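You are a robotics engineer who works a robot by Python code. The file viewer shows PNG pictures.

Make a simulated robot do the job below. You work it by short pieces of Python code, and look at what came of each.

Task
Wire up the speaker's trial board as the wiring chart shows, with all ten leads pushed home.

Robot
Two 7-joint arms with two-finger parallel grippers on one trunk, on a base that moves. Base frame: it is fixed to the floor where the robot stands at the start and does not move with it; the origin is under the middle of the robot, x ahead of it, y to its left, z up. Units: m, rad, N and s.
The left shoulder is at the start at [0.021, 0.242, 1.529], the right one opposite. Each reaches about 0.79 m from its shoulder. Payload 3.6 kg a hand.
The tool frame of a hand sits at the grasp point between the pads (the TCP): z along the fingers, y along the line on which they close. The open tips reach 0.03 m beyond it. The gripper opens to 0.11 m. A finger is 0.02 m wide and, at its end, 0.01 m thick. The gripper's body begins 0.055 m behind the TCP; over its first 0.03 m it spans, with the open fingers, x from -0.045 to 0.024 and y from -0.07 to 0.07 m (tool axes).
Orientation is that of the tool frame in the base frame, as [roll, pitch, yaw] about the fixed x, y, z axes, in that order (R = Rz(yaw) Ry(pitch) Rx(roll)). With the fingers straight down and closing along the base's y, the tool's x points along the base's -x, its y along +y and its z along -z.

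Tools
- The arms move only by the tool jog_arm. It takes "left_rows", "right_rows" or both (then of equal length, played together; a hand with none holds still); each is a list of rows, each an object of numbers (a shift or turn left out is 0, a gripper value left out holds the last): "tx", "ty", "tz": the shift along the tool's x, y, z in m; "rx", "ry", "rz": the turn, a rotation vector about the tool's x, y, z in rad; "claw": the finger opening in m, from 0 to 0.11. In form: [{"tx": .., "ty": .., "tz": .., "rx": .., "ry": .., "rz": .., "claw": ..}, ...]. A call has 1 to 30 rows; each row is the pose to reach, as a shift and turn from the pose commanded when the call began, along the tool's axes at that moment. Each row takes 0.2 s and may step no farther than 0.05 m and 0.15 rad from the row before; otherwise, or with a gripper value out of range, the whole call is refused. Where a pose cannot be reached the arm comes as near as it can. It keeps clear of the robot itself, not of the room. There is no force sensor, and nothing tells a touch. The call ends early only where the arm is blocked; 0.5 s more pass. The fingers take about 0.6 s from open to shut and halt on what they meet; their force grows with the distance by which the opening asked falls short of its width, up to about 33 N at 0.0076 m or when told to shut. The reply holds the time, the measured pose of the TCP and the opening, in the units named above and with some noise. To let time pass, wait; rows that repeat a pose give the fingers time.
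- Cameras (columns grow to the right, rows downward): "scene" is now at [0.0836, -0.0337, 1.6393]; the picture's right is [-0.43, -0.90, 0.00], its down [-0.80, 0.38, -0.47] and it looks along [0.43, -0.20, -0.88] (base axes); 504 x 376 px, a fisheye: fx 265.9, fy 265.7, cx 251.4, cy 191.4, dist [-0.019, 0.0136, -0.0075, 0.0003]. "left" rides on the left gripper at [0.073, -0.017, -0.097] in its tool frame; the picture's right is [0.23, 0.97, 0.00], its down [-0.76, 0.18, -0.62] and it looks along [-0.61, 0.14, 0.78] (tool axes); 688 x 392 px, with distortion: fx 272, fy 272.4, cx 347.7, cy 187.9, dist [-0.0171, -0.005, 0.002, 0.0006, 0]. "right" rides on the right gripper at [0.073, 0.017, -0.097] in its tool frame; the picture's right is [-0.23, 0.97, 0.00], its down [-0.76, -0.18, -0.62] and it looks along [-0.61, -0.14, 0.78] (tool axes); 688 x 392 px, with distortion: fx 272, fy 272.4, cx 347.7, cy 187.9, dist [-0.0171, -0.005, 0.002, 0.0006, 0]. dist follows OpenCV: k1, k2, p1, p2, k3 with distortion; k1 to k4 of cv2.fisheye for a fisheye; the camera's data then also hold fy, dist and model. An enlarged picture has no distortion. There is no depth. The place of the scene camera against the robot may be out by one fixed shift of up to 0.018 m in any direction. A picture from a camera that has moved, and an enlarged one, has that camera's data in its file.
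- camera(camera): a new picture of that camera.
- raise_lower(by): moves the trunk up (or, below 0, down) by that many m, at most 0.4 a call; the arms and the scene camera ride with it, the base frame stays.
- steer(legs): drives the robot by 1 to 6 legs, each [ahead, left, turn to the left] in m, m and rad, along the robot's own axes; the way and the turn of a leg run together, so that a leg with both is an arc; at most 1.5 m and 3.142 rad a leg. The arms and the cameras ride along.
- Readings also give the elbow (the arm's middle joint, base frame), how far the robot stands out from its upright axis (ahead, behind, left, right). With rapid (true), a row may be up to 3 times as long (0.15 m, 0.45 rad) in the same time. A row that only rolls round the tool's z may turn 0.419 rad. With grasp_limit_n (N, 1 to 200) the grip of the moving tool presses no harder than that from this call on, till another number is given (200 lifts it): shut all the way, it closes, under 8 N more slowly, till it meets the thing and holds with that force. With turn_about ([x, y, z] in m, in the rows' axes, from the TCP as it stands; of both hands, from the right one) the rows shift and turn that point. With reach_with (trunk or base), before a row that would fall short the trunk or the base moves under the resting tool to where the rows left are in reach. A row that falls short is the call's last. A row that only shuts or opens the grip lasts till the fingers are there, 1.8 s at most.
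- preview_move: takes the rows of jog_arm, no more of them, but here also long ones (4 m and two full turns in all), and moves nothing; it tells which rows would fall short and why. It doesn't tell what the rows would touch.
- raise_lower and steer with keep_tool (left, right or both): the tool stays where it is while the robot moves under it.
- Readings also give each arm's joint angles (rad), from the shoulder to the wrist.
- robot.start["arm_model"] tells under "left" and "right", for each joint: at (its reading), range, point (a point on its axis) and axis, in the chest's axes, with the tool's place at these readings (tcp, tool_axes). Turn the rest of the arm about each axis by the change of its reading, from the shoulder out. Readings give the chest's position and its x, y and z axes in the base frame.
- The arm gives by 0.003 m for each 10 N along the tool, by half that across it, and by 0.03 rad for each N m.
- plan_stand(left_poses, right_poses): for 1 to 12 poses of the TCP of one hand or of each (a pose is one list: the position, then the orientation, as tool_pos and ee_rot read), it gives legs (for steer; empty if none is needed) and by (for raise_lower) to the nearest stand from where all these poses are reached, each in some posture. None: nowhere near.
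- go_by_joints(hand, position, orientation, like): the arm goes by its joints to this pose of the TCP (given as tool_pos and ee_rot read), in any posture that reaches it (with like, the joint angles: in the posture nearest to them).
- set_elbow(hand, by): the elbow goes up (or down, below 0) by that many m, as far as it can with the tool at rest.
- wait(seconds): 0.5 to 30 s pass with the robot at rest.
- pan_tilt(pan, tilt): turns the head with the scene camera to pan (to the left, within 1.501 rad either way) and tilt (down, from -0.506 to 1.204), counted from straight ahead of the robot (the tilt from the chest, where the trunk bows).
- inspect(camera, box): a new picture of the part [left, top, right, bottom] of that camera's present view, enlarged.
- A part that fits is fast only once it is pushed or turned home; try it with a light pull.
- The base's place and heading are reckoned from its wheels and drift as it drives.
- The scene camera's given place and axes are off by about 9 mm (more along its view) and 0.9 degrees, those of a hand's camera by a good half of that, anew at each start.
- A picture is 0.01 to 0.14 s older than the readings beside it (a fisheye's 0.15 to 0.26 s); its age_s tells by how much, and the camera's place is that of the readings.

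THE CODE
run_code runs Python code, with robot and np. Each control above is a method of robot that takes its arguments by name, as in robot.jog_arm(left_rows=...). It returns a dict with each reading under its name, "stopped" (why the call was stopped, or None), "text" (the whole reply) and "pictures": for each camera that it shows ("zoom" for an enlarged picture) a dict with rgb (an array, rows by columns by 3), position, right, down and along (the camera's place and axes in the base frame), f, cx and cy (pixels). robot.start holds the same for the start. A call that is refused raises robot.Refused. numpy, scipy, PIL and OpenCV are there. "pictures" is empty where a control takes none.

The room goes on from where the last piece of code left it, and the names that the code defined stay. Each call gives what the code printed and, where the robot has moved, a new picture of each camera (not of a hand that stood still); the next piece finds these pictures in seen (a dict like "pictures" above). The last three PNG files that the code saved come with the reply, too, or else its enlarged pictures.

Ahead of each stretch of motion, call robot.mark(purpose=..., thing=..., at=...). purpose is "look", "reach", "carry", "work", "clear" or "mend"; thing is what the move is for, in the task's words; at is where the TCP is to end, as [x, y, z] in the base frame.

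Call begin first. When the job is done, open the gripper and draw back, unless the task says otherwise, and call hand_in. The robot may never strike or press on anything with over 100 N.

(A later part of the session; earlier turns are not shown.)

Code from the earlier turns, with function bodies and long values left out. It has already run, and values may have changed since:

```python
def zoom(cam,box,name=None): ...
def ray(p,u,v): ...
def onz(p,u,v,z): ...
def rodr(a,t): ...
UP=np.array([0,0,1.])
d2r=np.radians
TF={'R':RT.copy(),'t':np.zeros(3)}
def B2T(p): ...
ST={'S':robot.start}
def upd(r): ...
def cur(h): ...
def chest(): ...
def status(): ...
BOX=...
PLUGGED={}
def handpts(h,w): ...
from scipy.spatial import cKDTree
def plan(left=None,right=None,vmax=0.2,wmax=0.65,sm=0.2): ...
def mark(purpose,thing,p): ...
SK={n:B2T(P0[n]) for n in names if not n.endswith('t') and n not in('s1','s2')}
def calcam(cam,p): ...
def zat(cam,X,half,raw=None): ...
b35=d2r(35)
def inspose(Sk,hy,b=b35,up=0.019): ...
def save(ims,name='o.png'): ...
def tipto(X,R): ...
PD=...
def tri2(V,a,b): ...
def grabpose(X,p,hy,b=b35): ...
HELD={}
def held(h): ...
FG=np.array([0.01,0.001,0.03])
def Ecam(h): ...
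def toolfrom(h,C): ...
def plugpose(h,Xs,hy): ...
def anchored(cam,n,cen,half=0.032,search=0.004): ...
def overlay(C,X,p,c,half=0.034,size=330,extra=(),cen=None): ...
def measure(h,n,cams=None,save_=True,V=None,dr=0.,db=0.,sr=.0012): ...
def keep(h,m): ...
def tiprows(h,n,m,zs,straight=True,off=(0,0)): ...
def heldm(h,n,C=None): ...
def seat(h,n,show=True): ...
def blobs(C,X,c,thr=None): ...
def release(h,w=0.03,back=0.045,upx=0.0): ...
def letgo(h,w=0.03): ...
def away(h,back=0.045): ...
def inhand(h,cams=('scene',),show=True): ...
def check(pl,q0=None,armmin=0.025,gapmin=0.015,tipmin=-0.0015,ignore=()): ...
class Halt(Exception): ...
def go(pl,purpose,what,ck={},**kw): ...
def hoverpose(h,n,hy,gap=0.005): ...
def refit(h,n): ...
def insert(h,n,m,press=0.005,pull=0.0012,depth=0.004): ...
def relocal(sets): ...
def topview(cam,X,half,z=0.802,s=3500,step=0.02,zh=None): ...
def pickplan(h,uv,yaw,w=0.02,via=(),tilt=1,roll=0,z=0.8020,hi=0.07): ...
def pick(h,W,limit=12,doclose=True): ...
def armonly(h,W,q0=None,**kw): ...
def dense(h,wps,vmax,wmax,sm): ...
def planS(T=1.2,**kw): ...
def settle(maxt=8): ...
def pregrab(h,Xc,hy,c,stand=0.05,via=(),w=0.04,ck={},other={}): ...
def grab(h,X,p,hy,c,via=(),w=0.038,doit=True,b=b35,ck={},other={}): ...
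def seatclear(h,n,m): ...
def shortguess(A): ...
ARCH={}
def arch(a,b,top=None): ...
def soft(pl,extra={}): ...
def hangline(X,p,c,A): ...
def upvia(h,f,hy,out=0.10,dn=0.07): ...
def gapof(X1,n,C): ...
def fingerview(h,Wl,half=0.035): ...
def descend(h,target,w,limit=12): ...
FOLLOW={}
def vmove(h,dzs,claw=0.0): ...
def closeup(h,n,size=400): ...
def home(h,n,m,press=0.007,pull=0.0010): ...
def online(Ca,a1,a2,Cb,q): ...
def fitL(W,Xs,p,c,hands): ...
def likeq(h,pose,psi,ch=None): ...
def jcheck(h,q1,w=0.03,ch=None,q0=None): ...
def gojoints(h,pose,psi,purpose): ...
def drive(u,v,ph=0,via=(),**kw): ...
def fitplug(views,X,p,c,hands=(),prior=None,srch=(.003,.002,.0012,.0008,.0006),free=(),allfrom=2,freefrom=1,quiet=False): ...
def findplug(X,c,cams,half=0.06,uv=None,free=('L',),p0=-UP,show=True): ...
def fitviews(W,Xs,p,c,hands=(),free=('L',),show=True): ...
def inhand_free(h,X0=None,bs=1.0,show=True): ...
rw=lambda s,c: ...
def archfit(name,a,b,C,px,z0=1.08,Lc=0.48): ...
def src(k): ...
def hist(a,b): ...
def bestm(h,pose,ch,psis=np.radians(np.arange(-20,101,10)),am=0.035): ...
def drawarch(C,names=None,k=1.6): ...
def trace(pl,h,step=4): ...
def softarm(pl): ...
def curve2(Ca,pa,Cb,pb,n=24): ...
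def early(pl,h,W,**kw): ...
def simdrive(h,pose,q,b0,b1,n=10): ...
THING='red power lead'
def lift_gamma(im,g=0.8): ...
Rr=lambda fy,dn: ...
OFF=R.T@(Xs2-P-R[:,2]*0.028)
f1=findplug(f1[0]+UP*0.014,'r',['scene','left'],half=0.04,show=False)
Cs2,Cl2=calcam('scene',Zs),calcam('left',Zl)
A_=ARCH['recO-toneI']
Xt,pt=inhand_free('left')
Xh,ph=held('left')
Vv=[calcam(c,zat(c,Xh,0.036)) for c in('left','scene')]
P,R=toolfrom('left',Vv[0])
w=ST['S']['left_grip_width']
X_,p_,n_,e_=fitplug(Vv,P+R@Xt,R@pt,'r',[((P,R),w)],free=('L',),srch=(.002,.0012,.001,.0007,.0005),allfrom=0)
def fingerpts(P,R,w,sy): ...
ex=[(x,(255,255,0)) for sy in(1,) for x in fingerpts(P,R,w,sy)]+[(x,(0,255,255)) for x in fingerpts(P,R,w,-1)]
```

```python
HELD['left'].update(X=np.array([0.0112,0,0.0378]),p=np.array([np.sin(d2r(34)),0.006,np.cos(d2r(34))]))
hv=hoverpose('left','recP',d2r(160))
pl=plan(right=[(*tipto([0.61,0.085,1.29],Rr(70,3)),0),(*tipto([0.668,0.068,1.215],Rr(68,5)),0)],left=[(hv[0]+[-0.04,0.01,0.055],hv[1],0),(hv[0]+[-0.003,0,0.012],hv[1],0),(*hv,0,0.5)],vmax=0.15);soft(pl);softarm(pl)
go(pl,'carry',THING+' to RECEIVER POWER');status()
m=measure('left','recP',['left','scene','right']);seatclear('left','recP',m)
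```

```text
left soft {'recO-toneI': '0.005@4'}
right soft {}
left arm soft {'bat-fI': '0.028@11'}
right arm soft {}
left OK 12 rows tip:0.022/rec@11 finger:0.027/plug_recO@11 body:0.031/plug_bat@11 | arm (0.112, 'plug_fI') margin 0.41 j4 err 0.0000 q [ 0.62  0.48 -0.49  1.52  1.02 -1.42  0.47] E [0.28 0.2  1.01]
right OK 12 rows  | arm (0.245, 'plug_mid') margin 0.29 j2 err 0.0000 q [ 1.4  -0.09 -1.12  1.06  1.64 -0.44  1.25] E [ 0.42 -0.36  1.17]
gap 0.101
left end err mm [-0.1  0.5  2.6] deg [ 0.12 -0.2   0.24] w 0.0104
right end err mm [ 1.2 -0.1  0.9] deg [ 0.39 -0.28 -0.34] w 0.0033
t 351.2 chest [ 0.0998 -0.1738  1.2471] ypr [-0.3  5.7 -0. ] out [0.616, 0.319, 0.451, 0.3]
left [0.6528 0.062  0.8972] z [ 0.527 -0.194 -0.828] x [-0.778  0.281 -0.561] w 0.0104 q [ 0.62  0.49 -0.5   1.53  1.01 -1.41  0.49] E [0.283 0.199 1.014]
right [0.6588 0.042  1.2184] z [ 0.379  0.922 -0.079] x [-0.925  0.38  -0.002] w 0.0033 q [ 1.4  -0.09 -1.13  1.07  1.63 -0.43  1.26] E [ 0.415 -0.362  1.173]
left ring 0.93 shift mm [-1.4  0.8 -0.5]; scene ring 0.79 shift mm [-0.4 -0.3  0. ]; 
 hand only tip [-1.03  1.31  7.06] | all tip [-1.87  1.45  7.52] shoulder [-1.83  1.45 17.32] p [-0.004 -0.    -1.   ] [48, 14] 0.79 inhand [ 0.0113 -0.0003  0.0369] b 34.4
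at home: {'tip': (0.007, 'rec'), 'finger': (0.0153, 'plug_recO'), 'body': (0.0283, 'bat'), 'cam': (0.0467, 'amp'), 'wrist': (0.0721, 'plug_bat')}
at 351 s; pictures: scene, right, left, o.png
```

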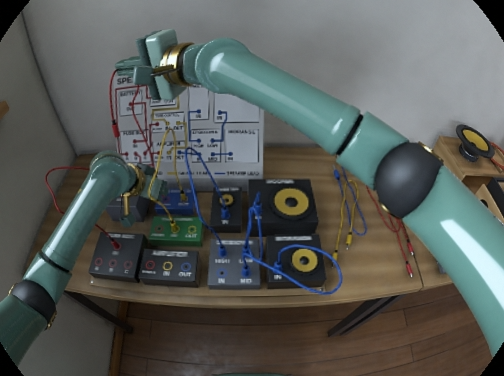

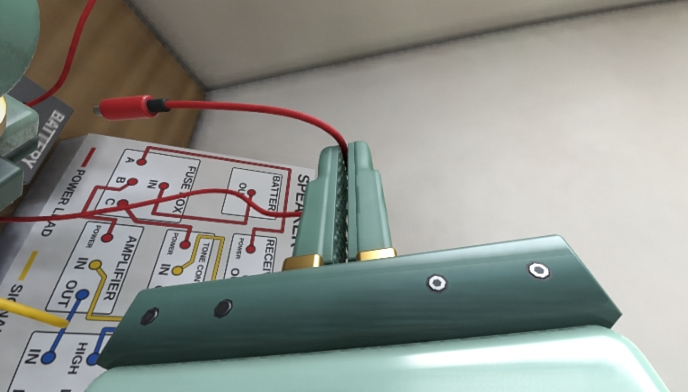

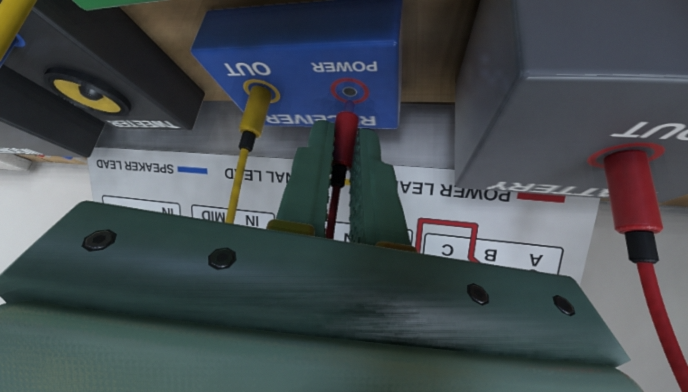

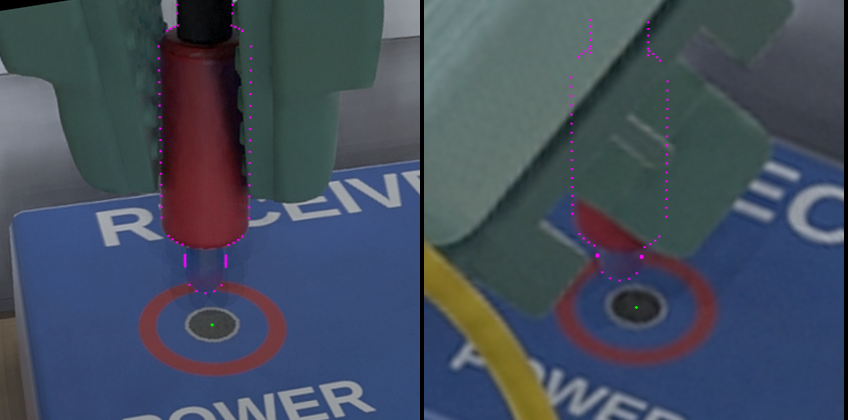

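```python
FOLLOW['right']=[0,0,-0.012]
insert('left','recP',m)
```

```text
left ring 0.82 shift mm [-1.7  1.1 -0.1]; 
 entered: tip [-0.4   0.01 -2.62] slip [ 0.01  0.04 -0.  ]
left ring 0.71 shift mm [-0.7  0.4  0.1]; 
 pressed: gap -0.23 slip [-0.03  0.02 -0.07]
left ring 0.71 shift mm [0.5 1.2 0. ]; 
 pulled: gap -0.22
recP HOME
at 355 s; pictures: scene, right, left, o.png
```

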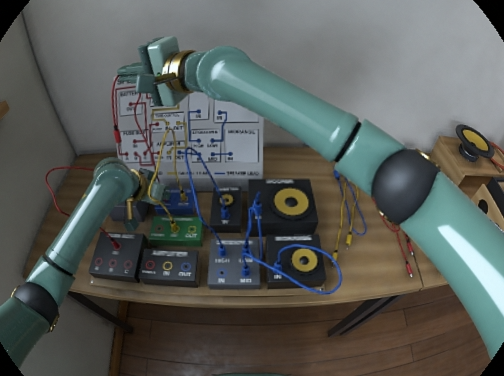

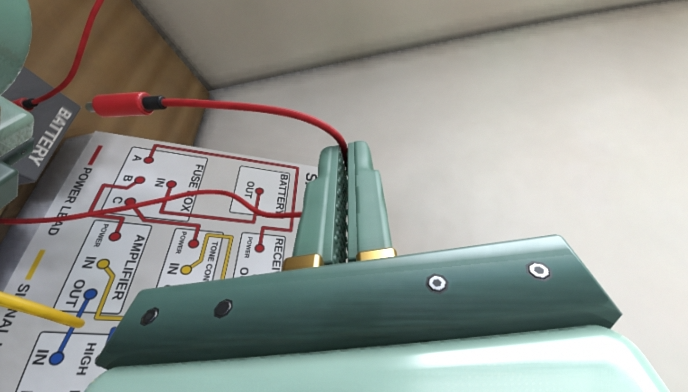

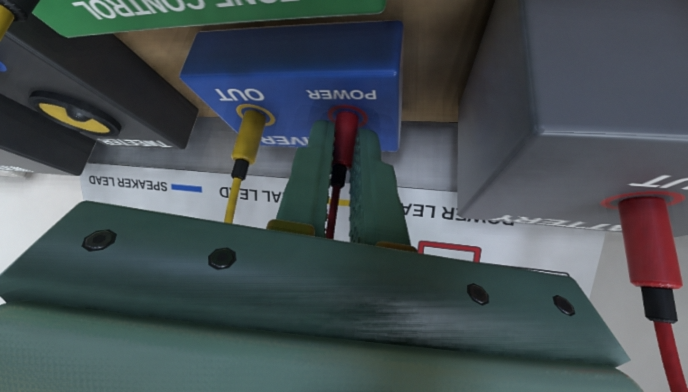

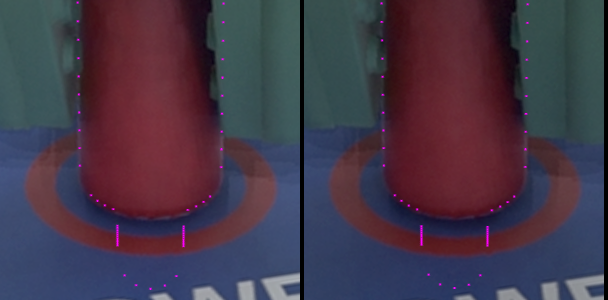

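```python
P,R=cur('right');f2=findplug(P+R[:,2]*0.028+R@OFF,'r',['scene','right'],half=0.045,free=('L',))
ST['wleft']=0.026
for hy,bb in[(158,35),(158,42),(140,40)]:
    g=grabpose(*f2,d2r(hy),d2r(bb));ap=g[1][:,2]*[1,1,0.4];ap/=np.linalg.norm(ap)
    P,R=cur('left');via=[(P+[-0.06,0.02,0.03],R,0.026,0.7),(np.array([0.545,0.10,1.0]),R,0.034)]
    pl=plan(left=via+[(g[0]-ap*0.05,g[1],0.036),(*g,0.036,0.6)]);print(hy,bb);check(pl,ignore=['recP']);soft(pl,{'hang':hangline(*f2,'r','right')[:14]});softarm(pl)
ST['wleft']=0
```

```text
{'L': 29.5}
plug [0.6247 0.0983 1.0727] [-0.114  0.069 -0.991] [85, 85] 0.81 ray gap 0.3 mm
158 35
left OK 16 rows tip:0.007/rec@0 finger:0.012/bat@3 body:0.028/bat@0 | arm (0.1, 'plug_fI') margin 0.42 j4 err 0.0000 q [ 1.04  0.73 -0.54  1.79  1.74 -2.14  0.98] E [0.33 0.26 1.12]
gap 0.034
left soft {'recO-toneI': '0.011@3', 'hang': '0.017@15'}
left arm soft {'recO-toneI': '0.036@0', 'bat-fI': '0.027@1'}
158 42
left OK 15 rows tip:0.007/rec@0 finger:0.012/bat@3 body:0.028/bat@0 | arm (0.1, 'plug_fI') margin 0.40 j4 err 0.0000 q [ 0.93  0.74 -0.46  1.87  1.61 -1.99  0.89] E [0.31 0.27 1.1 ]
gap 0.044
left soft {'recO-toneI': '0.011@3', 'hang': '0.018@12'}
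left arm soft {'recO-toneI': '0.036@0', 'bat-fI': '0.027@1'}
140 40
left OK 16 rows tip:0.007/rec@0 finger:0.012/bat@3 body:0.028/bat@0 | arm (0.1, 'plug_fI') margin 0.44 j4 err 0.0000 q [ 0.98  0.75 -0.44  1.72  1.84 -1.98  0.53] E [0.32 0.27 1.12]
gap 0.045
left soft {'recO-toneI': '0.011@3', 'hang': '0.018@13'}
left arm soft {'recO-toneI': '0.036@0', 'bat-fI': '0.027@1'}
at 355 s; pictures: o.png
```

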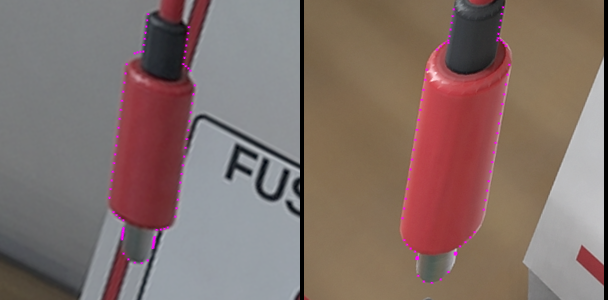

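```python
letgo('left',0.026)
g=grabpose(*f2,d2r(155),d2r(36));ap=g[1][:,2]*[1,1,0.4];ap/=np.linalg.norm(ap)
P,R=cur('left');via=[(P+[-0.06,0.02,0.03],R,0.026,0.7),(np.array([0.545,0.105,1.0]),R,0.034)]
go(plan(left=via+[(g[0]-ap*0.048,g[1],0.036)]),'reach',THING,dict(ignore=['recP']))
f2=findplug(f2[0]-f2[1]*0.014,'r',['left','right'],half=0.04,p0=f2[1])
```

```text
left width 0.0254 t 355.7
left OK 14 rows tip:0.004/rec@0 finger:0.013/bat@3 body:0.026/bat@0 | arm (0.099, 'plug_fI') margin 0.43 j4 err 0.0000 q [ 1.05  0.86 -0.52  1.92  1.9  -2.15  1.  ] E [0.31 0.3  1.14]
gap 0.064
left end err mm [-0.7  1.1  1.4] deg [ 0.13 -0.16  0.01] w 0.0355
{'L': 28.11}
plug [0.6252 0.0956 1.0742] [-0.119  0.053 -0.991] [85, 85] 0.86 ray gap 2.2 mm
at 359 s; pictures: scene, left, o.png
```

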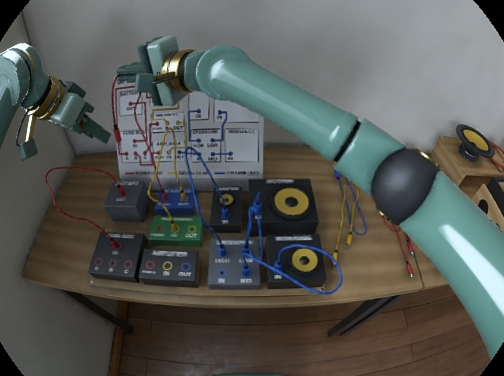

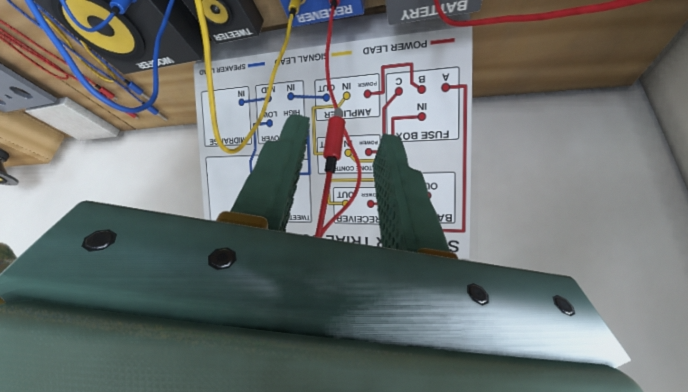

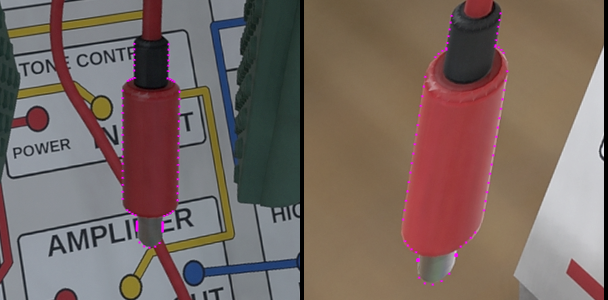

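```python
grab('left',*f2,d2r(155),'r',w=0.036,b=d2r(36));Xt,pt=inhand_free('left');print(HELD['left'])
a=topview('scene',(0.64,-0.56),0.2,s=2700,zh=0.16)[:,250:830];save([a],'z1.png')
```

```text
left OK 10 rows  | arm (0.132, 'sill') margin 0.60 j4 err 0.0000 q [ 1.03  0.73 -0.52  1.78  1.77 -2.11  0.91] E [0.33 0.26 1.12]
gap 0.036
left end err mm [-0.8 -0.6 -0.6] deg [-0.14 -0.05 -0.16] w 0.0101
{'L': 26.76, 'Lp': 9.54}
in hand [ 0.0105 -0.0002  0.0362] [ 0.589 -0.005  0.808] [48] 0.71 tip corner above shoulder 5.3 mm
{'X': array([0.0114, 0.    , 0.035 ]), 'p': array([0.5878, 0.    , 0.809 ]), 'c': 'r'}
at 362 s; pictures: scene, left, o.png, z1.png
```

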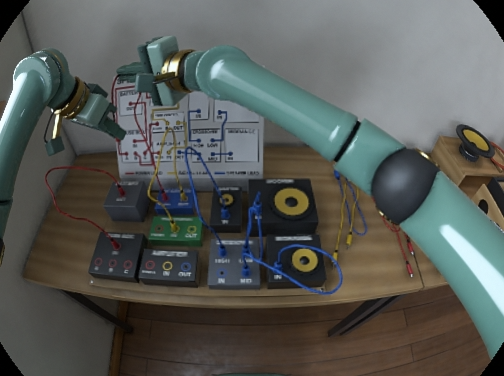

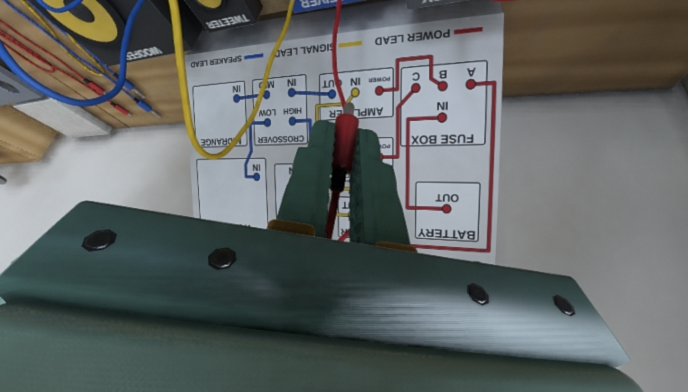

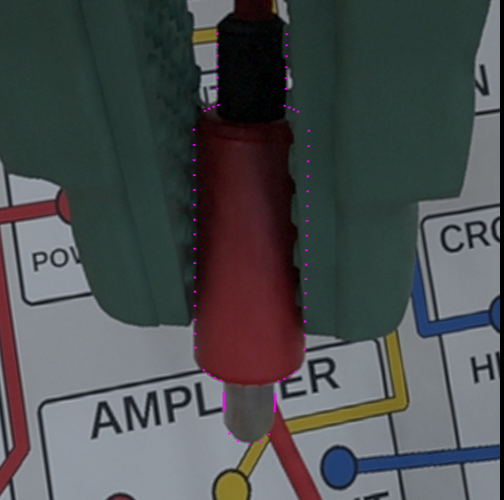

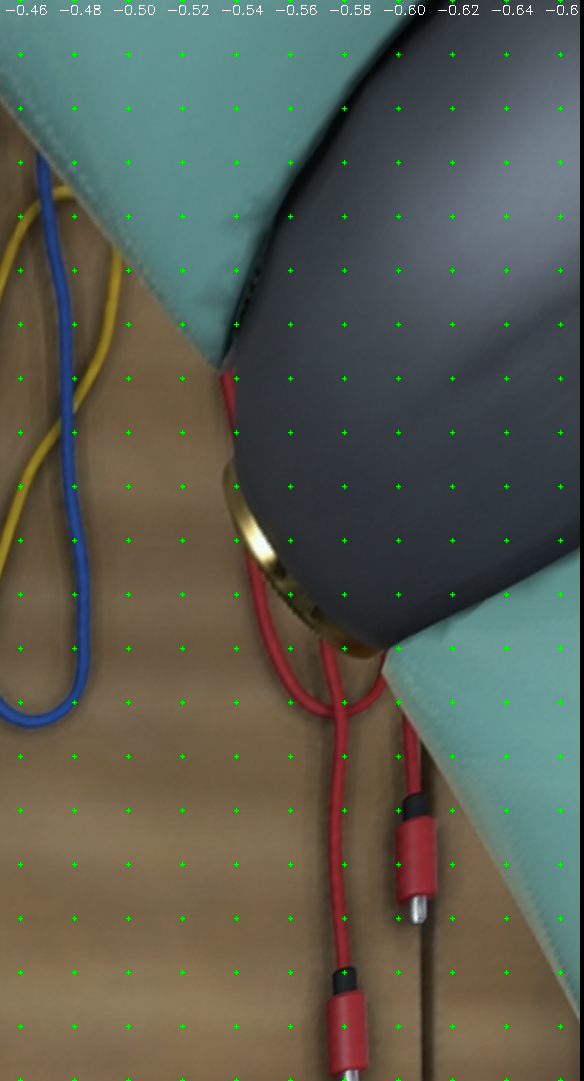

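```python
HELD['left'].update(X=np.array([0.0108,0,0.0358]),p=pt);PD['r'].update(L=0.027,Lp=0.0097)
PR,RR=cur('right');hv=hoverpose('left','A',d2r(140))
Wp=pickplan('right',(0.603,-0.5735),0,w=0.012,hi=0.025)
WR=[(PR-RR[:,2]*0.06,RR,0.02,0.6),(np.array([0.61,-0.20,1.21]),Rr(65,25),0.02),(np.array([0.59,-0.42,1.08]),Rr(75,62),0.016),(Wp[0][0]+[-0.005,0.005,0.05],Wp[0][1],0.012),Wp[0]+(0.5,)]
WL=[(*cur('left'),0,0.025),(*plugpose('left',[0.52,0.095,1.075],d2r(140)),0),(*plugpose('left',[0.445,0.13,1.02],d2r(122)),0),(*plugpose('left',[0.445,0.185,0.92],d2r(132)),0),(hv[0]+[-0.003,0,0.012],hv[1],0),(*hv,0,0.5)]
ST['wright']=0.02
pl=plan(left=WL,right=WR);check(pl);soft(pl);softarm(pl);trace(pl,'left',4);trace(pl,'right',4);ST['wright']=0
```

```text
left OK 27 rows tip:0.020/fuse@26 finger:0.036/fuse@26 | arm (0.102, 'sill') margin 0.25 j4 err 0.0000 q [-0.12  0.52  0.38  1.99  1.56 -1.73 -0.22] E [0.09 0.23 0.98]
right OK 27 rows tip:0.025/table@26 | arm (0.18, 'baffle') margin 0.31 j2 err 0.0000 q [ 1.22  0.81 -1.45  1.08  1.8  -1.45  0.7 ] E [ 0.33 -0.62  1.14]
gap 0.036
left soft {'bat-fI': '0.010@19'}
right soft {}
left arm soft {}
right arm soft {}
0 [0.63 0.09 1.09] [ 1.03  0.74 -0.53  1.78  1.77 -2.09  0.91] E [0.33 0.27 1.12] m0.73
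4 [0.63 0.09 1.09] [ 1.03  0.74 -0.53  1.78  1.77 -2.09  0.91] E [0.33 0.27 1.12] m0.73
8 [0.62 0.09 1.09] [ 1.    0.77 -0.5   1.84  1.79 -2.07  0.89] E [0.32 0.28 1.12] m0.67
12 [0.53 0.1  1.08] [ 0.64  0.98 -0.22  2.17  1.89 -1.89  0.66] E [0.24 0.32 1.1 ] m0.34
16 [0.46 0.13 1.02] [ 0.05  0.95  0.27  2.25  2.   -1.83  0.17] E [0.14 0.33 1.07] m0.26
20 [0.45 0.18 0.93] [-0.14  0.68  0.4   2.12  1.77 -1.81 -0.09] E [0.09 0.27 1.01] m0.39
24 [0.47 0.19 0.88] [-0.12  0.53  0.38  2.    1.57 -1.73 -0.21] E [0.09 0.24 0.98] m0.52
26 [0.47 0.2  0.87] [-0.12  0.52  0.38  1.99  1.56 -1.73 -0.22] E [0.09 0.23 0.98] m0.52
0 [0.67 0.07 1.2 ] [ 1.37 -0.09 -1.12  1.07  1.64 -0.42  1.21] E [ 0.42 -0.36  1.16] m0.31
4 [ 0.65 -0.    1.21] [ 1.37  0.17 -1.17  1.41  1.45 -0.46  1.56] E [ 0.42 -0.44  1.16] m0.57
8 [ 0.62 -0.15  1.2 ] [ 1.47  0.59 -1.19  1.74  1.73 -0.8   1.7 ] E [ 0.39 -0.57  1.2 ] m0.77
12 [ 0.61 -0.29  1.12] [ 1.5   0.85 -1.24  1.72  2.13 -1.22  1.47] E [ 0.34 -0.63  1.21] m0.73
16 [ 0.59 -0.43  1.03] [ 1.49  0.95 -1.35  1.58  2.21 -1.57  1.26] E [ 0.32 -0.65  1.21] m0.65
20 [ 0.6  -0.54  0.91] [ 1.35  0.92 -1.43  1.34  1.96 -1.6   0.93] E [ 0.32 -0.65  1.18] m0.90
24 [ 0.6  -0.57  0.83] [ 1.23  0.82 -1.45  1.1   1.81 -1.46  0.71] E [ 0.33 -0.62  1.15] m1.05
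26 [ 0.6  -0.57  0.83] [ 1.22  0.81 -1.45  1.08  1.8  -1.45  0.7 ] E [ 0.33 -0.62  1.14] m1.05
at 362 s; pictures: none, as the robot has not moved
```

```python
def lastl(pl,h='left'): return {**{k:v for k,v in pl.items() if k!=h},h:pl[h]}
letgo('right',0.02)
pl=lastl(plan(left=WL,right=WR));go(pl,'carry',THING+' to FUSE BOX A');status()
m=measure('left','A',['left','scene']);seatclear('left','A',m)
save([fingerview('right',Wp[1])],'z1.png')
```

```text
right width 0.0204 t 363.3
right OK 27 rows tip:0.025/table@26 | arm (0.18, 'baffle') margin 0.31 j2 err 0.0000 q [ 1.22  0.81 -1.45  1.08  1.8  -1.45  0.7 ] E [ 0.33 -0.62  1.14]
left OK 27 rows tip:0.020/fuse@26 finger:0.036/fuse@26 | arm (0.102, 'sill') margin 0.25 j4 err 0.0000 q [-0.12  0.52  0.38  1.99  1.56 -1.73 -0.22] E [0.09 0.23 0.98]
gap 0.035
right end err mm [ 1.3 -1.1  2.2] deg [0.04 0.43 0.41] w 0.0125
left end err mm [ 0.5 -0.9  0.8] deg [-0.15  0.08 -0.05] w 0.0001
t 369.2 chest [ 0.0997 -0.1722  1.2473] ypr [-0.3  5.7  0. ] out [0.598, 0.319, 0.509, 0.51]
left [0.454  0.2047 0.8969] z [ 0.453 -0.376 -0.808] x [-0.62   0.519 -0.589] w 0.0001 q [-0.11  0.5   0.39  1.99  1.56 -1.75 -0.22] E [0.091 0.227 0.977]
right [ 0.6038 -0.5746  0.8572] z [ 0.01   0.001 -1.   ] x [-1.    -0.007 -0.01 ] w 0.0125 q [ 1.23  0.8  -1.46  1.07  1.82 -1.45  0.68] E [ 0.331 -0.617  1.146]
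left ring 1.00 shift mm [-1.9  0.9  1.6]; scene ring 0.88 shift mm [-0.3 -0.3  0. ]; 
 hand only tip [-0.75  0.44  6.29] | all tip [0.33 0.2  5.76] shoulder [ 0.23  0.23 15.45] p [ 0.01  -0.003 -1.   ] [5, 26] 0.78 inhand [0.0103 0.0008 0.0367] b 35.5
at home: {'tip': (0.0056, 'fuse'), 'finger': (0.0222, 'fuse'), 'body': (0.0715, 'fuse'), 'cam': (0.1016, 'fuse'), 'wrist': (0.1294, 'fuse')}
at 369 s; pictures: scene, right, left, o.png, z1.png
```

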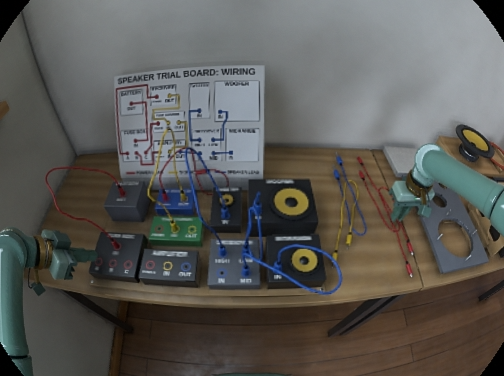

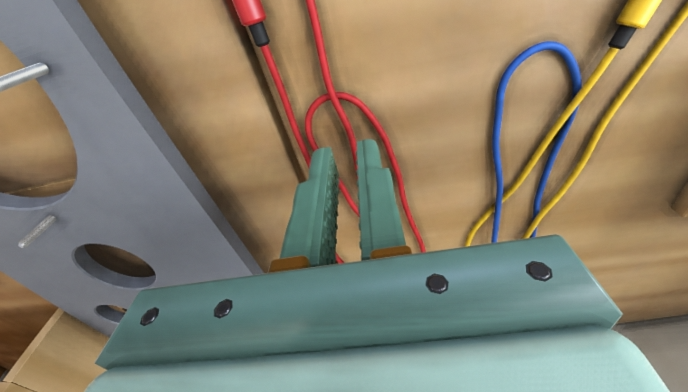

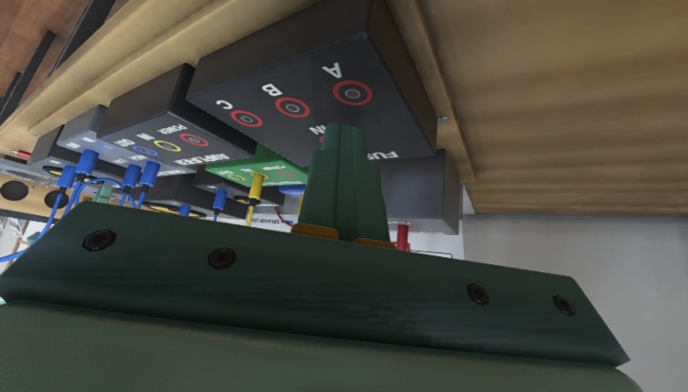

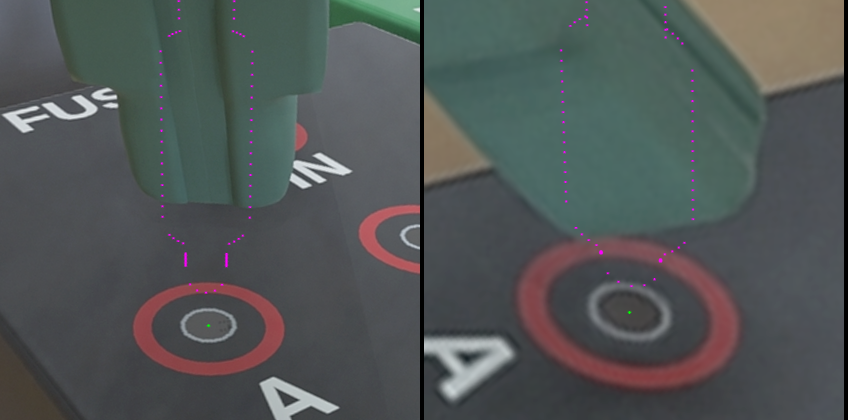

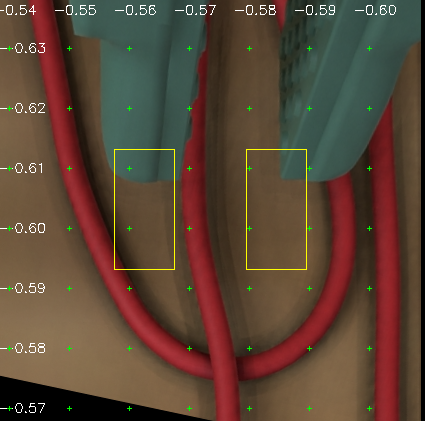

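```python
HELD.pop('left',None)
Za=zoom('scene',[135,120,275,250]);save([Za['rgb']],'a.png')
Zb=zoom('scene',[150,135,250,215]);save([Zb['rgb']],'b.png')
Zl=zoom('left',[40,120,340,250]);save([Zl['rgb']],'c.png')
```

```text
at 369 s; pictures: a.png, b.png, c.png
```

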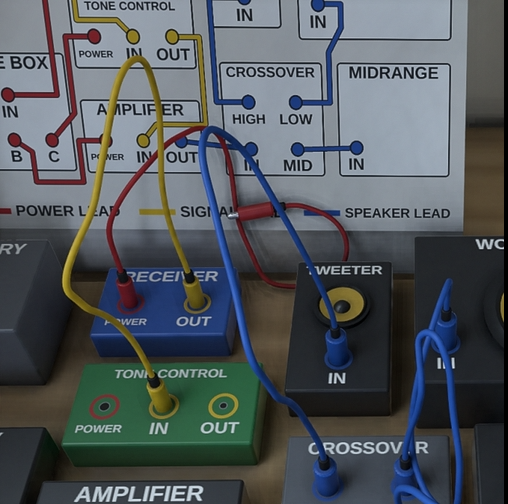

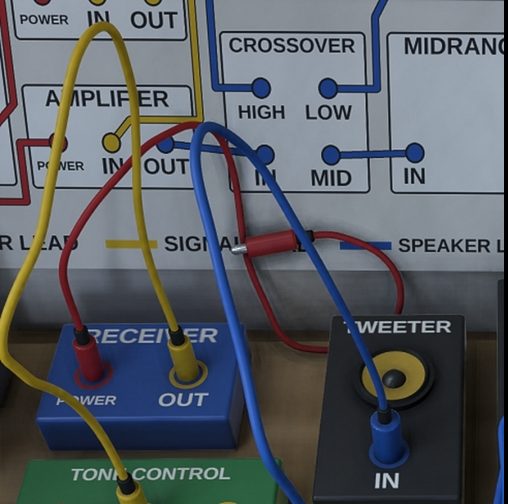

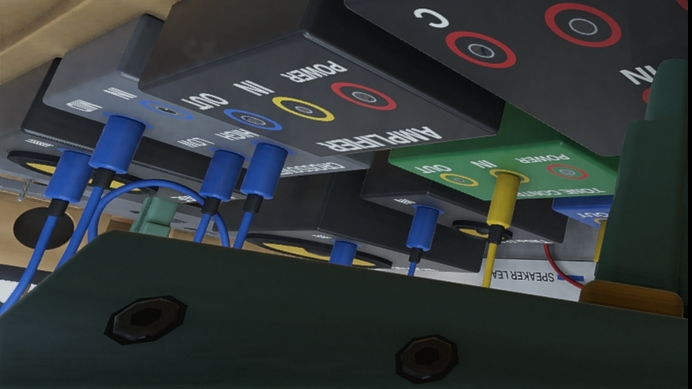

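```python
for nm,a,b in[('A',(90,177),(589,313)),('ampIN',(265,179),(438,301)),('ampOUT',(305,180),(406,298))]:
    X,e=tri2([Cs2,Cl2],a,b);print(nm,X.round(4),round(e*1000,1))
Cb=calcam('scene',Zb)
print('low point on table',B2T(onz(Cb,310,350,0.802)).round(3),'board foot',B2T(onz(Cb,270,335,0.80)).round(3))
O=B2T(Cb['position'])
for nm,q in[('pin',(232,250)),('plug',(272,243)),('boot',(312,235)),('arc',(385,255)),('arc2',(400,300)),('apex',(195,125))]:
    d=TF['R'].T@ray(Cb,*q);print(nm,[(O+d*(z-O[2])/d[2]).round(3).tolist() for z in((0.84,0.87,0.90) if nm!='apex' else (0.95,1.0))])
Zc=zoom('scene',[180,155,243,205]);save([lift_gamma(Zc['rgb'])],'a.png')
```

```text
A [0.7666 0.1843 0.9197] 0.0
ampIN [0.7642 0.052  0.9197] 0.2
ampOUT [0.7634 0.0219 0.9193] 0.2
low point on table [ 0.716 -0.052  0.802] board foot [ 0.73  -0.026  0.8  ]
pin [[0.763, -0.004, 0.84], [0.733, -0.014, 0.87], [0.702, -0.023, 0.9]]
plug [[0.769, -0.028, 0.84], [0.738, -0.036, 0.87], [0.708, -0.044, 0.9]]
boot [[0.775, -0.051, 0.84], [0.745, -0.058, 0.87], [0.714, -0.065, 0.9]]
arc [[0.758, -0.097, 0.84], [0.728, -0.101, 0.87], [0.698, -0.105, 0.9]]
arc2 [[0.721, -0.108, 0.84], [0.694, -0.111, 0.87], [0.666, -0.115, 0.9]]
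apex [[0.746, -0.006, 0.95], [0.684, -0.025, 1.0]]
at 369 s; pictures: a.png
```

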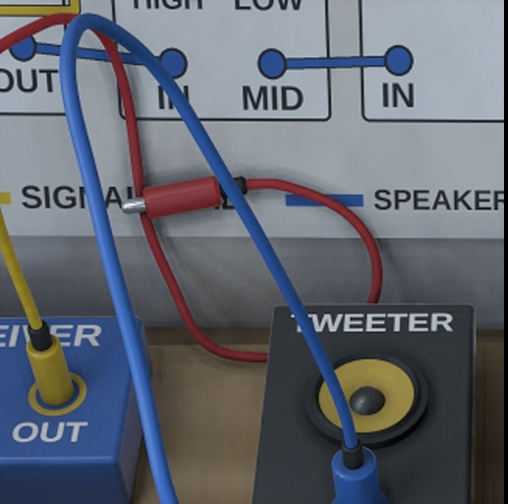

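```python
BOX['plinth']=((0.728,-0.24,0.8),(0.80,0.24,0.862))
viewR=inspose([0.675,-0.205,0.935],d2r(-110),d2r(40))
WR=[(cur('right')[0]+[0,0.01,0.07],cur('right')[1],0.02),(*inspose([0.64,-0.38,0.98],d2r(-140),d2r(25)),0.025),(*viewR,0.025)]
wait_l=inspose([0.52,0.09,0.985],d2r(158))
WL=[(*inspose([0.445,0.185,0.92],d2r(132)),0.02),(*inspose([0.445,0.125,0.975],d2r(128)),0.036),(*wait_l,0.036)]
pl=plan(left=WL,right=WR);print(check(pl));soft(pl);softarm(pl)
e,Re=Ecam('right');c_=(viewR[1]@Re).T@(np.array([0.715,-0.08,0.86])-viewR[0]-viewR[1]@e);print('px',347+272*c_[0]/c_[2],188+272*c_[1]/c_[2])
```

```text
left OK 17 rows tip:0.021/fuse@0 finger:0.038/fuse@0 | arm (0.167, 'sill') margin 0.21 j4 err 0.0000 q [ 0.33  0.71 -0.14  2.28  1.43 -1.97  0.88] E [0.21 0.27 1.02]
right OK 17 rows tip:0.029/table@0 | arm (0.183, 'baffle') margin 0.76 j2 err 0.0000 q [ 1.22  0.36 -1.2   1.16  1.81 -1.15 -0.31] E [ 0.39 -0.5   1.12]
gap 0.271
True
left soft {'bat-fI': '0.006@5'}
right soft {}
left arm soft {}
right arm soft {}
px 359.76963705366944 116.11981576662988
at 369 s; pictures: none, as the robot has not moved
```

```python
WL=[(*inspose([0.44,0.18,0.915],d2r(134)),0.02),(*inspose([0.435,0.12,0.955],d2r(134)),0.03),(*inspose([0.475,0.09,0.975],d2r(150)),0.036),(*wait_l,0.036)]
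pl=plan(left=WL,right=WR);soft(pl);go(pl,'mend',THING);status()
save([zoom('right',[250,30,480,170])['rgb']],'a.png');save([zoom('left',[220,40,420,170])['rgb']],'b.png')
```

```text
left soft {'bat-fI': '0.006@5'}
right soft {}
left OK 17 rows tip:0.021/fuse@0 finger:0.038/fuse@0 | arm (0.18, 'fuse') margin 0.14 j4 err 0.0000 q [ 0.33  0.67 -0.12  2.28  1.43 -2.    0.88] E [0.21 0.26 1.01]
right OK 17 rows tip:0.029/table@0 | arm (0.183, 'baffle') margin 0.76 j2 err 0.0000 q [ 1.22  0.36 -1.2   1.16  1.81 -1.15 -0.31] E [ 0.39 -0.5   1.12]
gap 0.271
left end err mm [-0.4 -1.6 -0.6] deg [ 0.27  0.07 -0.19] w 0.036
right end err mm [1.  0.2 0.6] deg [-0.08 -0.04 -0.25] w 0.0244
t 372.9 chest [ 0.0997 -0.1722  1.247 ] ypr [-0.3  5.7  0. ] out [0.655, 0.319, 0.509, 0.402]
left [0.5095 0.0925 1.019 ] z [ 0.53  -0.213 -0.821] x [-0.759  0.312 -0.571] w 0.036 q [ 0.33  0.67 -0.11  2.29  1.44 -2.02  0.88] E [0.205 0.259 1.008]
right [ 0.6718 -0.2163  0.9691] z [ 0.223  0.602 -0.767] x [-0.265 -0.72  -0.642] w 0.0244 q [ 1.23  0.36 -1.2   1.16  1.8  -1.15 -0.3 ] E [ 0.393 -0.499  1.124]
at 373 s; pictures: scene, right, left, a.png, b.png
```

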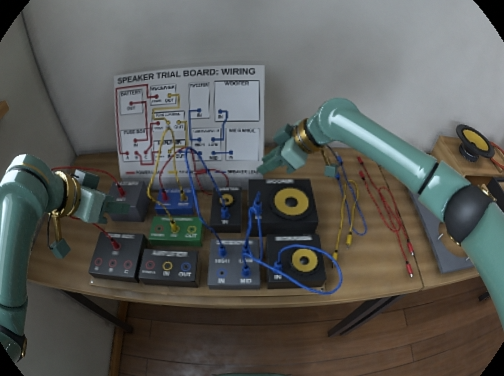

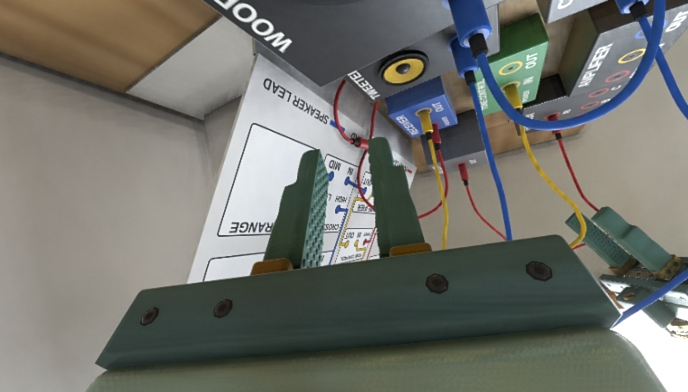

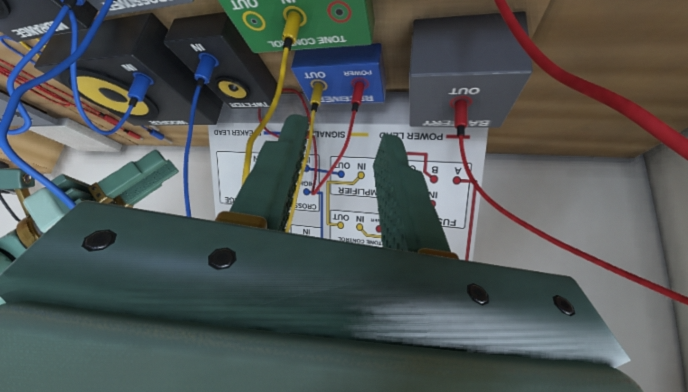

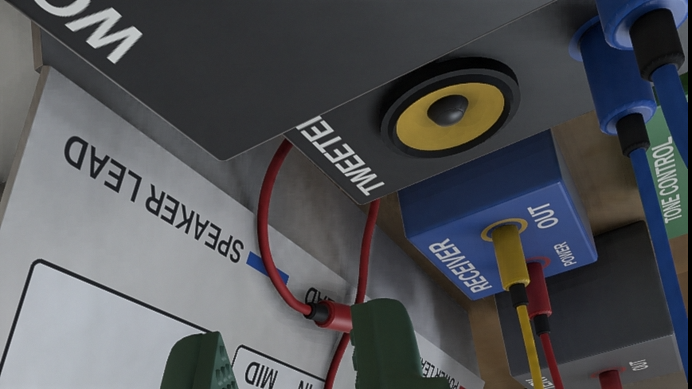

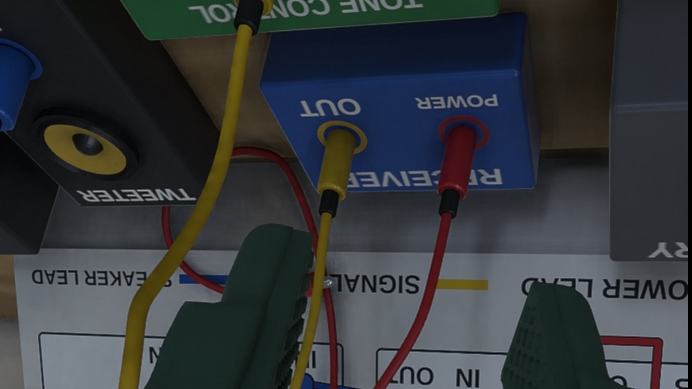

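```python
Zr=zoom('right',[250,30,480,170]);Zl=zoom('left',[220,40,420,170]);Zs=zoom('scene',[180,155,243,205]);Zs4=zoom('scene',[205,140,275,205])
Cr3,Cl3,Cs3,Cs4=calcam('right',Zr),calcam('left',Zl),calcam('scene',Zs),calcam('scene',Zs4)
sc_=[(243,184),(280,186),(325,200),(358,226),(376,262),(375,300)]
rr=[(308,313),(288,297),(270,265),(263,225),(268,180),(288,140)]
print(curve2(Cs3,sc_,Cr3,rr,7).round(4))
print(curve2(Cl3,[(222,290),(195,277),(175,258),(166,232),(166,208)],Cs3,sc_,5).round(4))
print('boot',tri2([Cs3,Cr3],(243,184),(308,313)),'pin',tri2([Cs3,Cl3],(125,207),(331,282)))
print('bar',tri2([Cs3,Cr3],(362,201),(251,259)),tri2([Cs3,Cr3],(287,201),(286,280)))
print('tweeter corners',tri2([Cs3,Cr3],(272,305),(363,205)),tri2([Cs3,Cr3],(473,304),(284,135)))
save([lift_gamma(Zs4['rgb']),lift_gamma(zoom('right',[300,60,400,160])['rgb'])])
```

```text
[[ 0.7484 -0.057   0.8657  0.    ]
 [ 0.7415 -0.0713  0.8714  0.    ]
 [ 0.738  -0.0838  0.8698  0.    ]
 [ 0.7349 -0.0948  0.8642  0.    ]
 [ 0.7303 -0.1033  0.8558  0.0001]
 [ 0.724  -0.1081  0.8453  0.0001]
 [ 0.716  -0.1075  0.8347  0.    ]]
[[ 0.734  -0.0767  0.8772  0.    ]
 [ 0.7326 -0.0912  0.8713  0.    ]
 [ 0.7277 -0.102   0.8638  0.0001]
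 [ 0.7223 -0.1077  0.8524  0.    ]
 [ 0.716  -0.1079  0.8403  0.0001]]
boot (array([ 0.7384, -0.0593,  0.8764]), 0.0007439624099404585) pin (array([ 0.7272, -0.016 ,  0.875 ]), 0.00044935201417777574)
bar (array([ 0.7371, -0.1036,  0.8682]), 0.0005350837815999719) (array([ 0.7387, -0.0748,  0.8667]), 0.0004854282051654122)
tweeter corners (array([ 0.7033, -0.0701,  0.846 ]), 7.947161416122178e-05) (array([ 0.6956, -0.1461,  0.8572]), 0.0015662698288432177)
at 373 s; pictures: o.png
```

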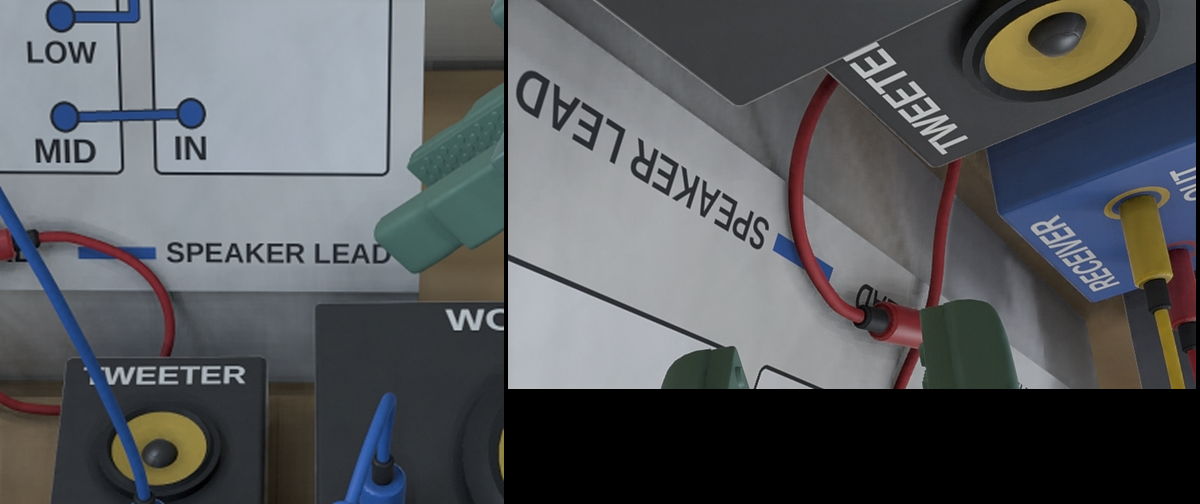

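```python
from scipy.interpolate import CubicSpline
arcP=np.array([[0.7384,-0.0593,0.8764],[0.7362,-0.0755,0.8755],[0.7335,-0.0905,0.8705],[0.7285,-0.1018,0.8625],[0.7228,-0.1078,0.8510],[0.716,-0.1077,0.8375]])
sa=np.r_[0,np.cumsum(np.linalg.norm(np.diff(arcP,axis=0),axis=1))];cs_=CubicSpline(sa,arcP)
nC=np.array([-0.0515,0,0.0265]);nC/=np.linalg.norm(nC);pC=np.array([0.738,0,0.868]);print(nC,sa,((arcP-pC)@nC*1000).round(1))
BOX['tw']=((0.578,-0.147,0.8),(0.703,-0.07,0.847));BOX['plinth']=((0.73,-0.24,0.8),(0.80,0.24,0.852))
def boxd(X,b):
    lo,hi=b;q=np.maximum(np.array(lo)-X,X-np.array(hi));return np.linalg.norm(np.maximum(q,0),axis=1)+np.minimum(q.max(1),0)
HP=handpts('right',0.010);tipP=np.r_[HP['tip'],HP['finger']];restP=np.r_[HP['body'],HP['cam'],HP['wrist']][::2]
softT=cKDTree(np.concatenate([ARCH[k] for k in('tw-xH','recO-toneI','woo-xL')]))
def hard(X):
    d=np.where(X[:,2]>0.845,(X-pC)@nC,1.0)
    for k in('tw','woo','wooc','plinth','rec'): d=np.minimum(d,boxd(X,BOX[k]))
    for k in('tw','woo'): d=np.minimum(d,boxd(X,(SK[k]+[-.008,-.008,0],SK[k]+[.008,.008,.04])))
    return d.min()
cands=[]
for s in np.arange(0.015,0.07,0.006):
    G=cs_(s);t=cs_(s,1);t/=np.linalg.norm(t)
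    for az in range(-30,111,10):
        for tl in range(10,71,6):
            z=np.array([np.sin(d2r(tl))*np.cos(d2r(az)),np.sin(d2r(tl))*np.sin(d2r(az)),-np.cos(d2r(tl))])
            if abs(z@t)>0.8: continue
            y0=np.cross(z,t);y0/=np.linalg.norm(y0)
            for ro in(-20,0,20):
                y=rodr(z,d2r(ro))@y0
                for xo in(-0.005,0,0.005):
                    R=np.c_[np.cross(y,z),y,z];Pp=G-z*0.0265-R[:,0]*xo
                    dt=hard(tipP@R.T+Pp)
                    if dt<0.0005: continue
                    for sg in(1,-1):
                        R2=R*[sg,sg,1];Xr=restP@R2.T+Pp;dr=hard(Xr)
                        if dr>0.006: cands.append((min(dt,0.003)*10+min(dr,0.02)+min(softT.query(Xr)[0].min(),0.03),s,az,tl,ro,xo,sg,dt,dr,softT.query(Xr)[0].min(),Pp,R2))
cands.sort(key=lambda c:-c[0]);print(len(cands))
for c in cands[:25]: print(np.round(c[1:10],4).tolist(),'x',c[11][:,0].round(2),bestm('right',c[10:12],chest()))
```

```text
[-0.8892  0.      0.4575] [0.     0.0164 0.0324 0.0471 0.0613 0.0764] [3.5 5.  5.1 5.9 5.7 5.6]
15
[0.045, -10.0, 46.0, 20.0, -0.005, -1.0, 0.0009, 0.0141, 0.0049] x [0.68 0.36 0.63] --
[0.039, -10.0, 52.0, 20.0, -0.005, -1.0, 0.0007, 0.0127, 0.0039] x [0.59 0.51 0.63] --
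[0.027, 0.0, 64.0, 0.0, 0.0, 1.0, 0.0012, 0.0065, 0.0044] x [-0.17 -0.92 -0.36] --
[0.057, 0.0, 40.0, 20.0, -0.005, -1.0, 0.0005, 0.013, 0.0037] x [0.77 0.03 0.64] 0.02@60[50..100]
[0.015, -10.0, 58.0, 20.0, -0.005, -1.0, 0.0007, 0.009, 0.0052] x [0.39 0.84 0.38] --
[0.021, 0.0, 64.0, 0.0, 0.0, 1.0, 0.0012, 0.0068, 0.0021] x [-0.13 -0.96 -0.27] --
[0.057, 0.0, 46.0, 20.0, -0.005, -1.0, 0.001, 0.0082, 0.0023] x [0.69 0.02 0.72] 0.10@70[30..100]
[0.045, -10.0, 52.0, 0.0, -0.005, -1.0, 0.0009, 0.0067, 0.0049] x [0.54 0.65 0.53] --
[0.015, 0.0, 64.0, 0.0, -0.005, 1.0, 0.0011, 0.0079, 0.0009] x [-0.09 -0.98 -0.18] --
[0.057, -20.0, 46.0, -20.0, -0.005, -1.0, 0.0007, 0.0093, 0.0034] x [0.68 0.57 0.46] --
[0.015, -10.0, 64.0, -20.0, -0.005, 1.0, 0.0007, 0.0083, 0.0037] x [-0.07 -0.98  0.2 ] --
[0.039, -10.0, 58.0, -20.0, -0.005, 1.0, 0.0006, 0.0065, 0.0057] x [-0.29 -0.94 -0.19] --
[0.021, -10.0, 64.0, -20.0, -0.005, 1.0, 0.0007, 0.0078, 0.0035] x [-0.12 -0.99  0.11] --
[0.057, -10.0, 46.0, 0.0, -0.005, -1.0, 0.0007, 0.0078, 0.003] x [0.69 0.32 0.65] --
[0.057, 0.0, 40.0, 20.0, -0.005, 1.0, 0.0005, 0.0074, 0.0037] x [-0.77 -0.03 -0.64] 0.03@80[50..100]
at 373 s; pictures: none, as the robot has not moved
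```

```python
PD['r'].update(L=0.028,Lp=0.0098)
g=grabpose(SK['recP'],-UP,d2r(160));ap=g[1][:,2]*[1,1,0.4];ap/=np.linalg.norm(ap)
pl=plan(left=[(g[0]+[-0.07,0.022,0.055],g[1],0.028),(g[0]-ap*0.035,g[1],0.028),(g[0]+[0,0,0.0005],g[1],0.028,0.5)]);soft(pl)
go(pl,'mend',THING,dict(ignore=['recP']))
C=anchored('left','recP',SK['recP']+[0,0,0.015]);P,R=toolfrom('left',C);print('socket in tool',R.T@(SK['recP']-P),'wanted',g[1].T@(SK['recP']-g[0]))
save([overlay(C,SK['recP'],-UP,'r',half=0.03,size=500)])
```

```text
left soft {'recO-toneI': '0.008@4'}
left OK 11 rows tip:0.006/rec@10 finger:0.013/bat@6 body:0.027/bat@10 | arm (0.095, 'plug_fI') margin 0.23 j4 err 0.0000 q [ 0.54  0.33 -0.3   1.49  0.9  -1.44  0.33] E [0.27 0.16 0.99]
gap 0.189
left end err mm [0.2 2.6 0.1] deg [0.11 0.08 0.41] w 0.0291
left ring 0.74 shift mm [-0.7  1.3  0.2]; socket in tool [ 0.0104 -0.0038  0.0375] wanted [0.0115 0.     0.0354]
at 376 s; pictures: scene, left, o.png
```

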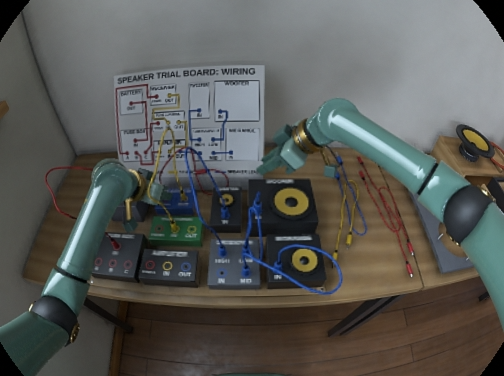

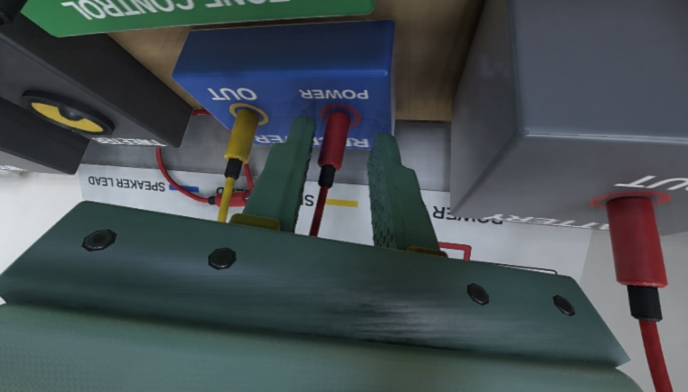

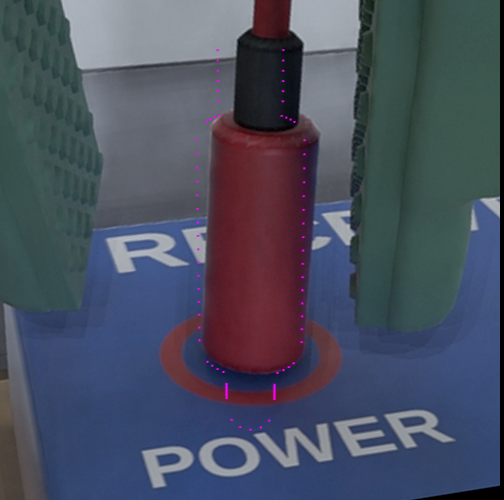

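```python
d=np.array([-0.0008,-0.0045,0.0012]);mark('mend',THING,cur('left')[0])
rw2=lambda s,c:dict(tx=float(d[0]*s),ty=float(d[1]*s),tz=float(d[2]*s),claw=c)
upd(robot.jog_arm(left_rows=[rw2(0.6,0.024),rw2(1,0.018),rw2(1,0.013),rw2(1,0.0)],grasp_limit_n=200));ST['wleft']=0;print(ST['S']['left_grip_width'])
HELD['left']=dict(X=np.array([0.0112,0,0.0363]),p=np.array([np.sin(b35),0,np.cos(b35)]),c='r');PLUGGED.pop('recP')
vmove('left',[0.004,0.009,0.015,0.022]);print(ST['S']['left_grip_width'])
Xt,pt=inhand_free('left')
```

```text
0.0103
0.0103
{'L': 27.23, 'Lp': 9.74}
in hand [0.0089 0.0002 0.0391] [0.574 0.004 0.819] [50] 0.51 tip corner above shoulder 6.9 mm
at 378 s; pictures: scene, left, o.png
```

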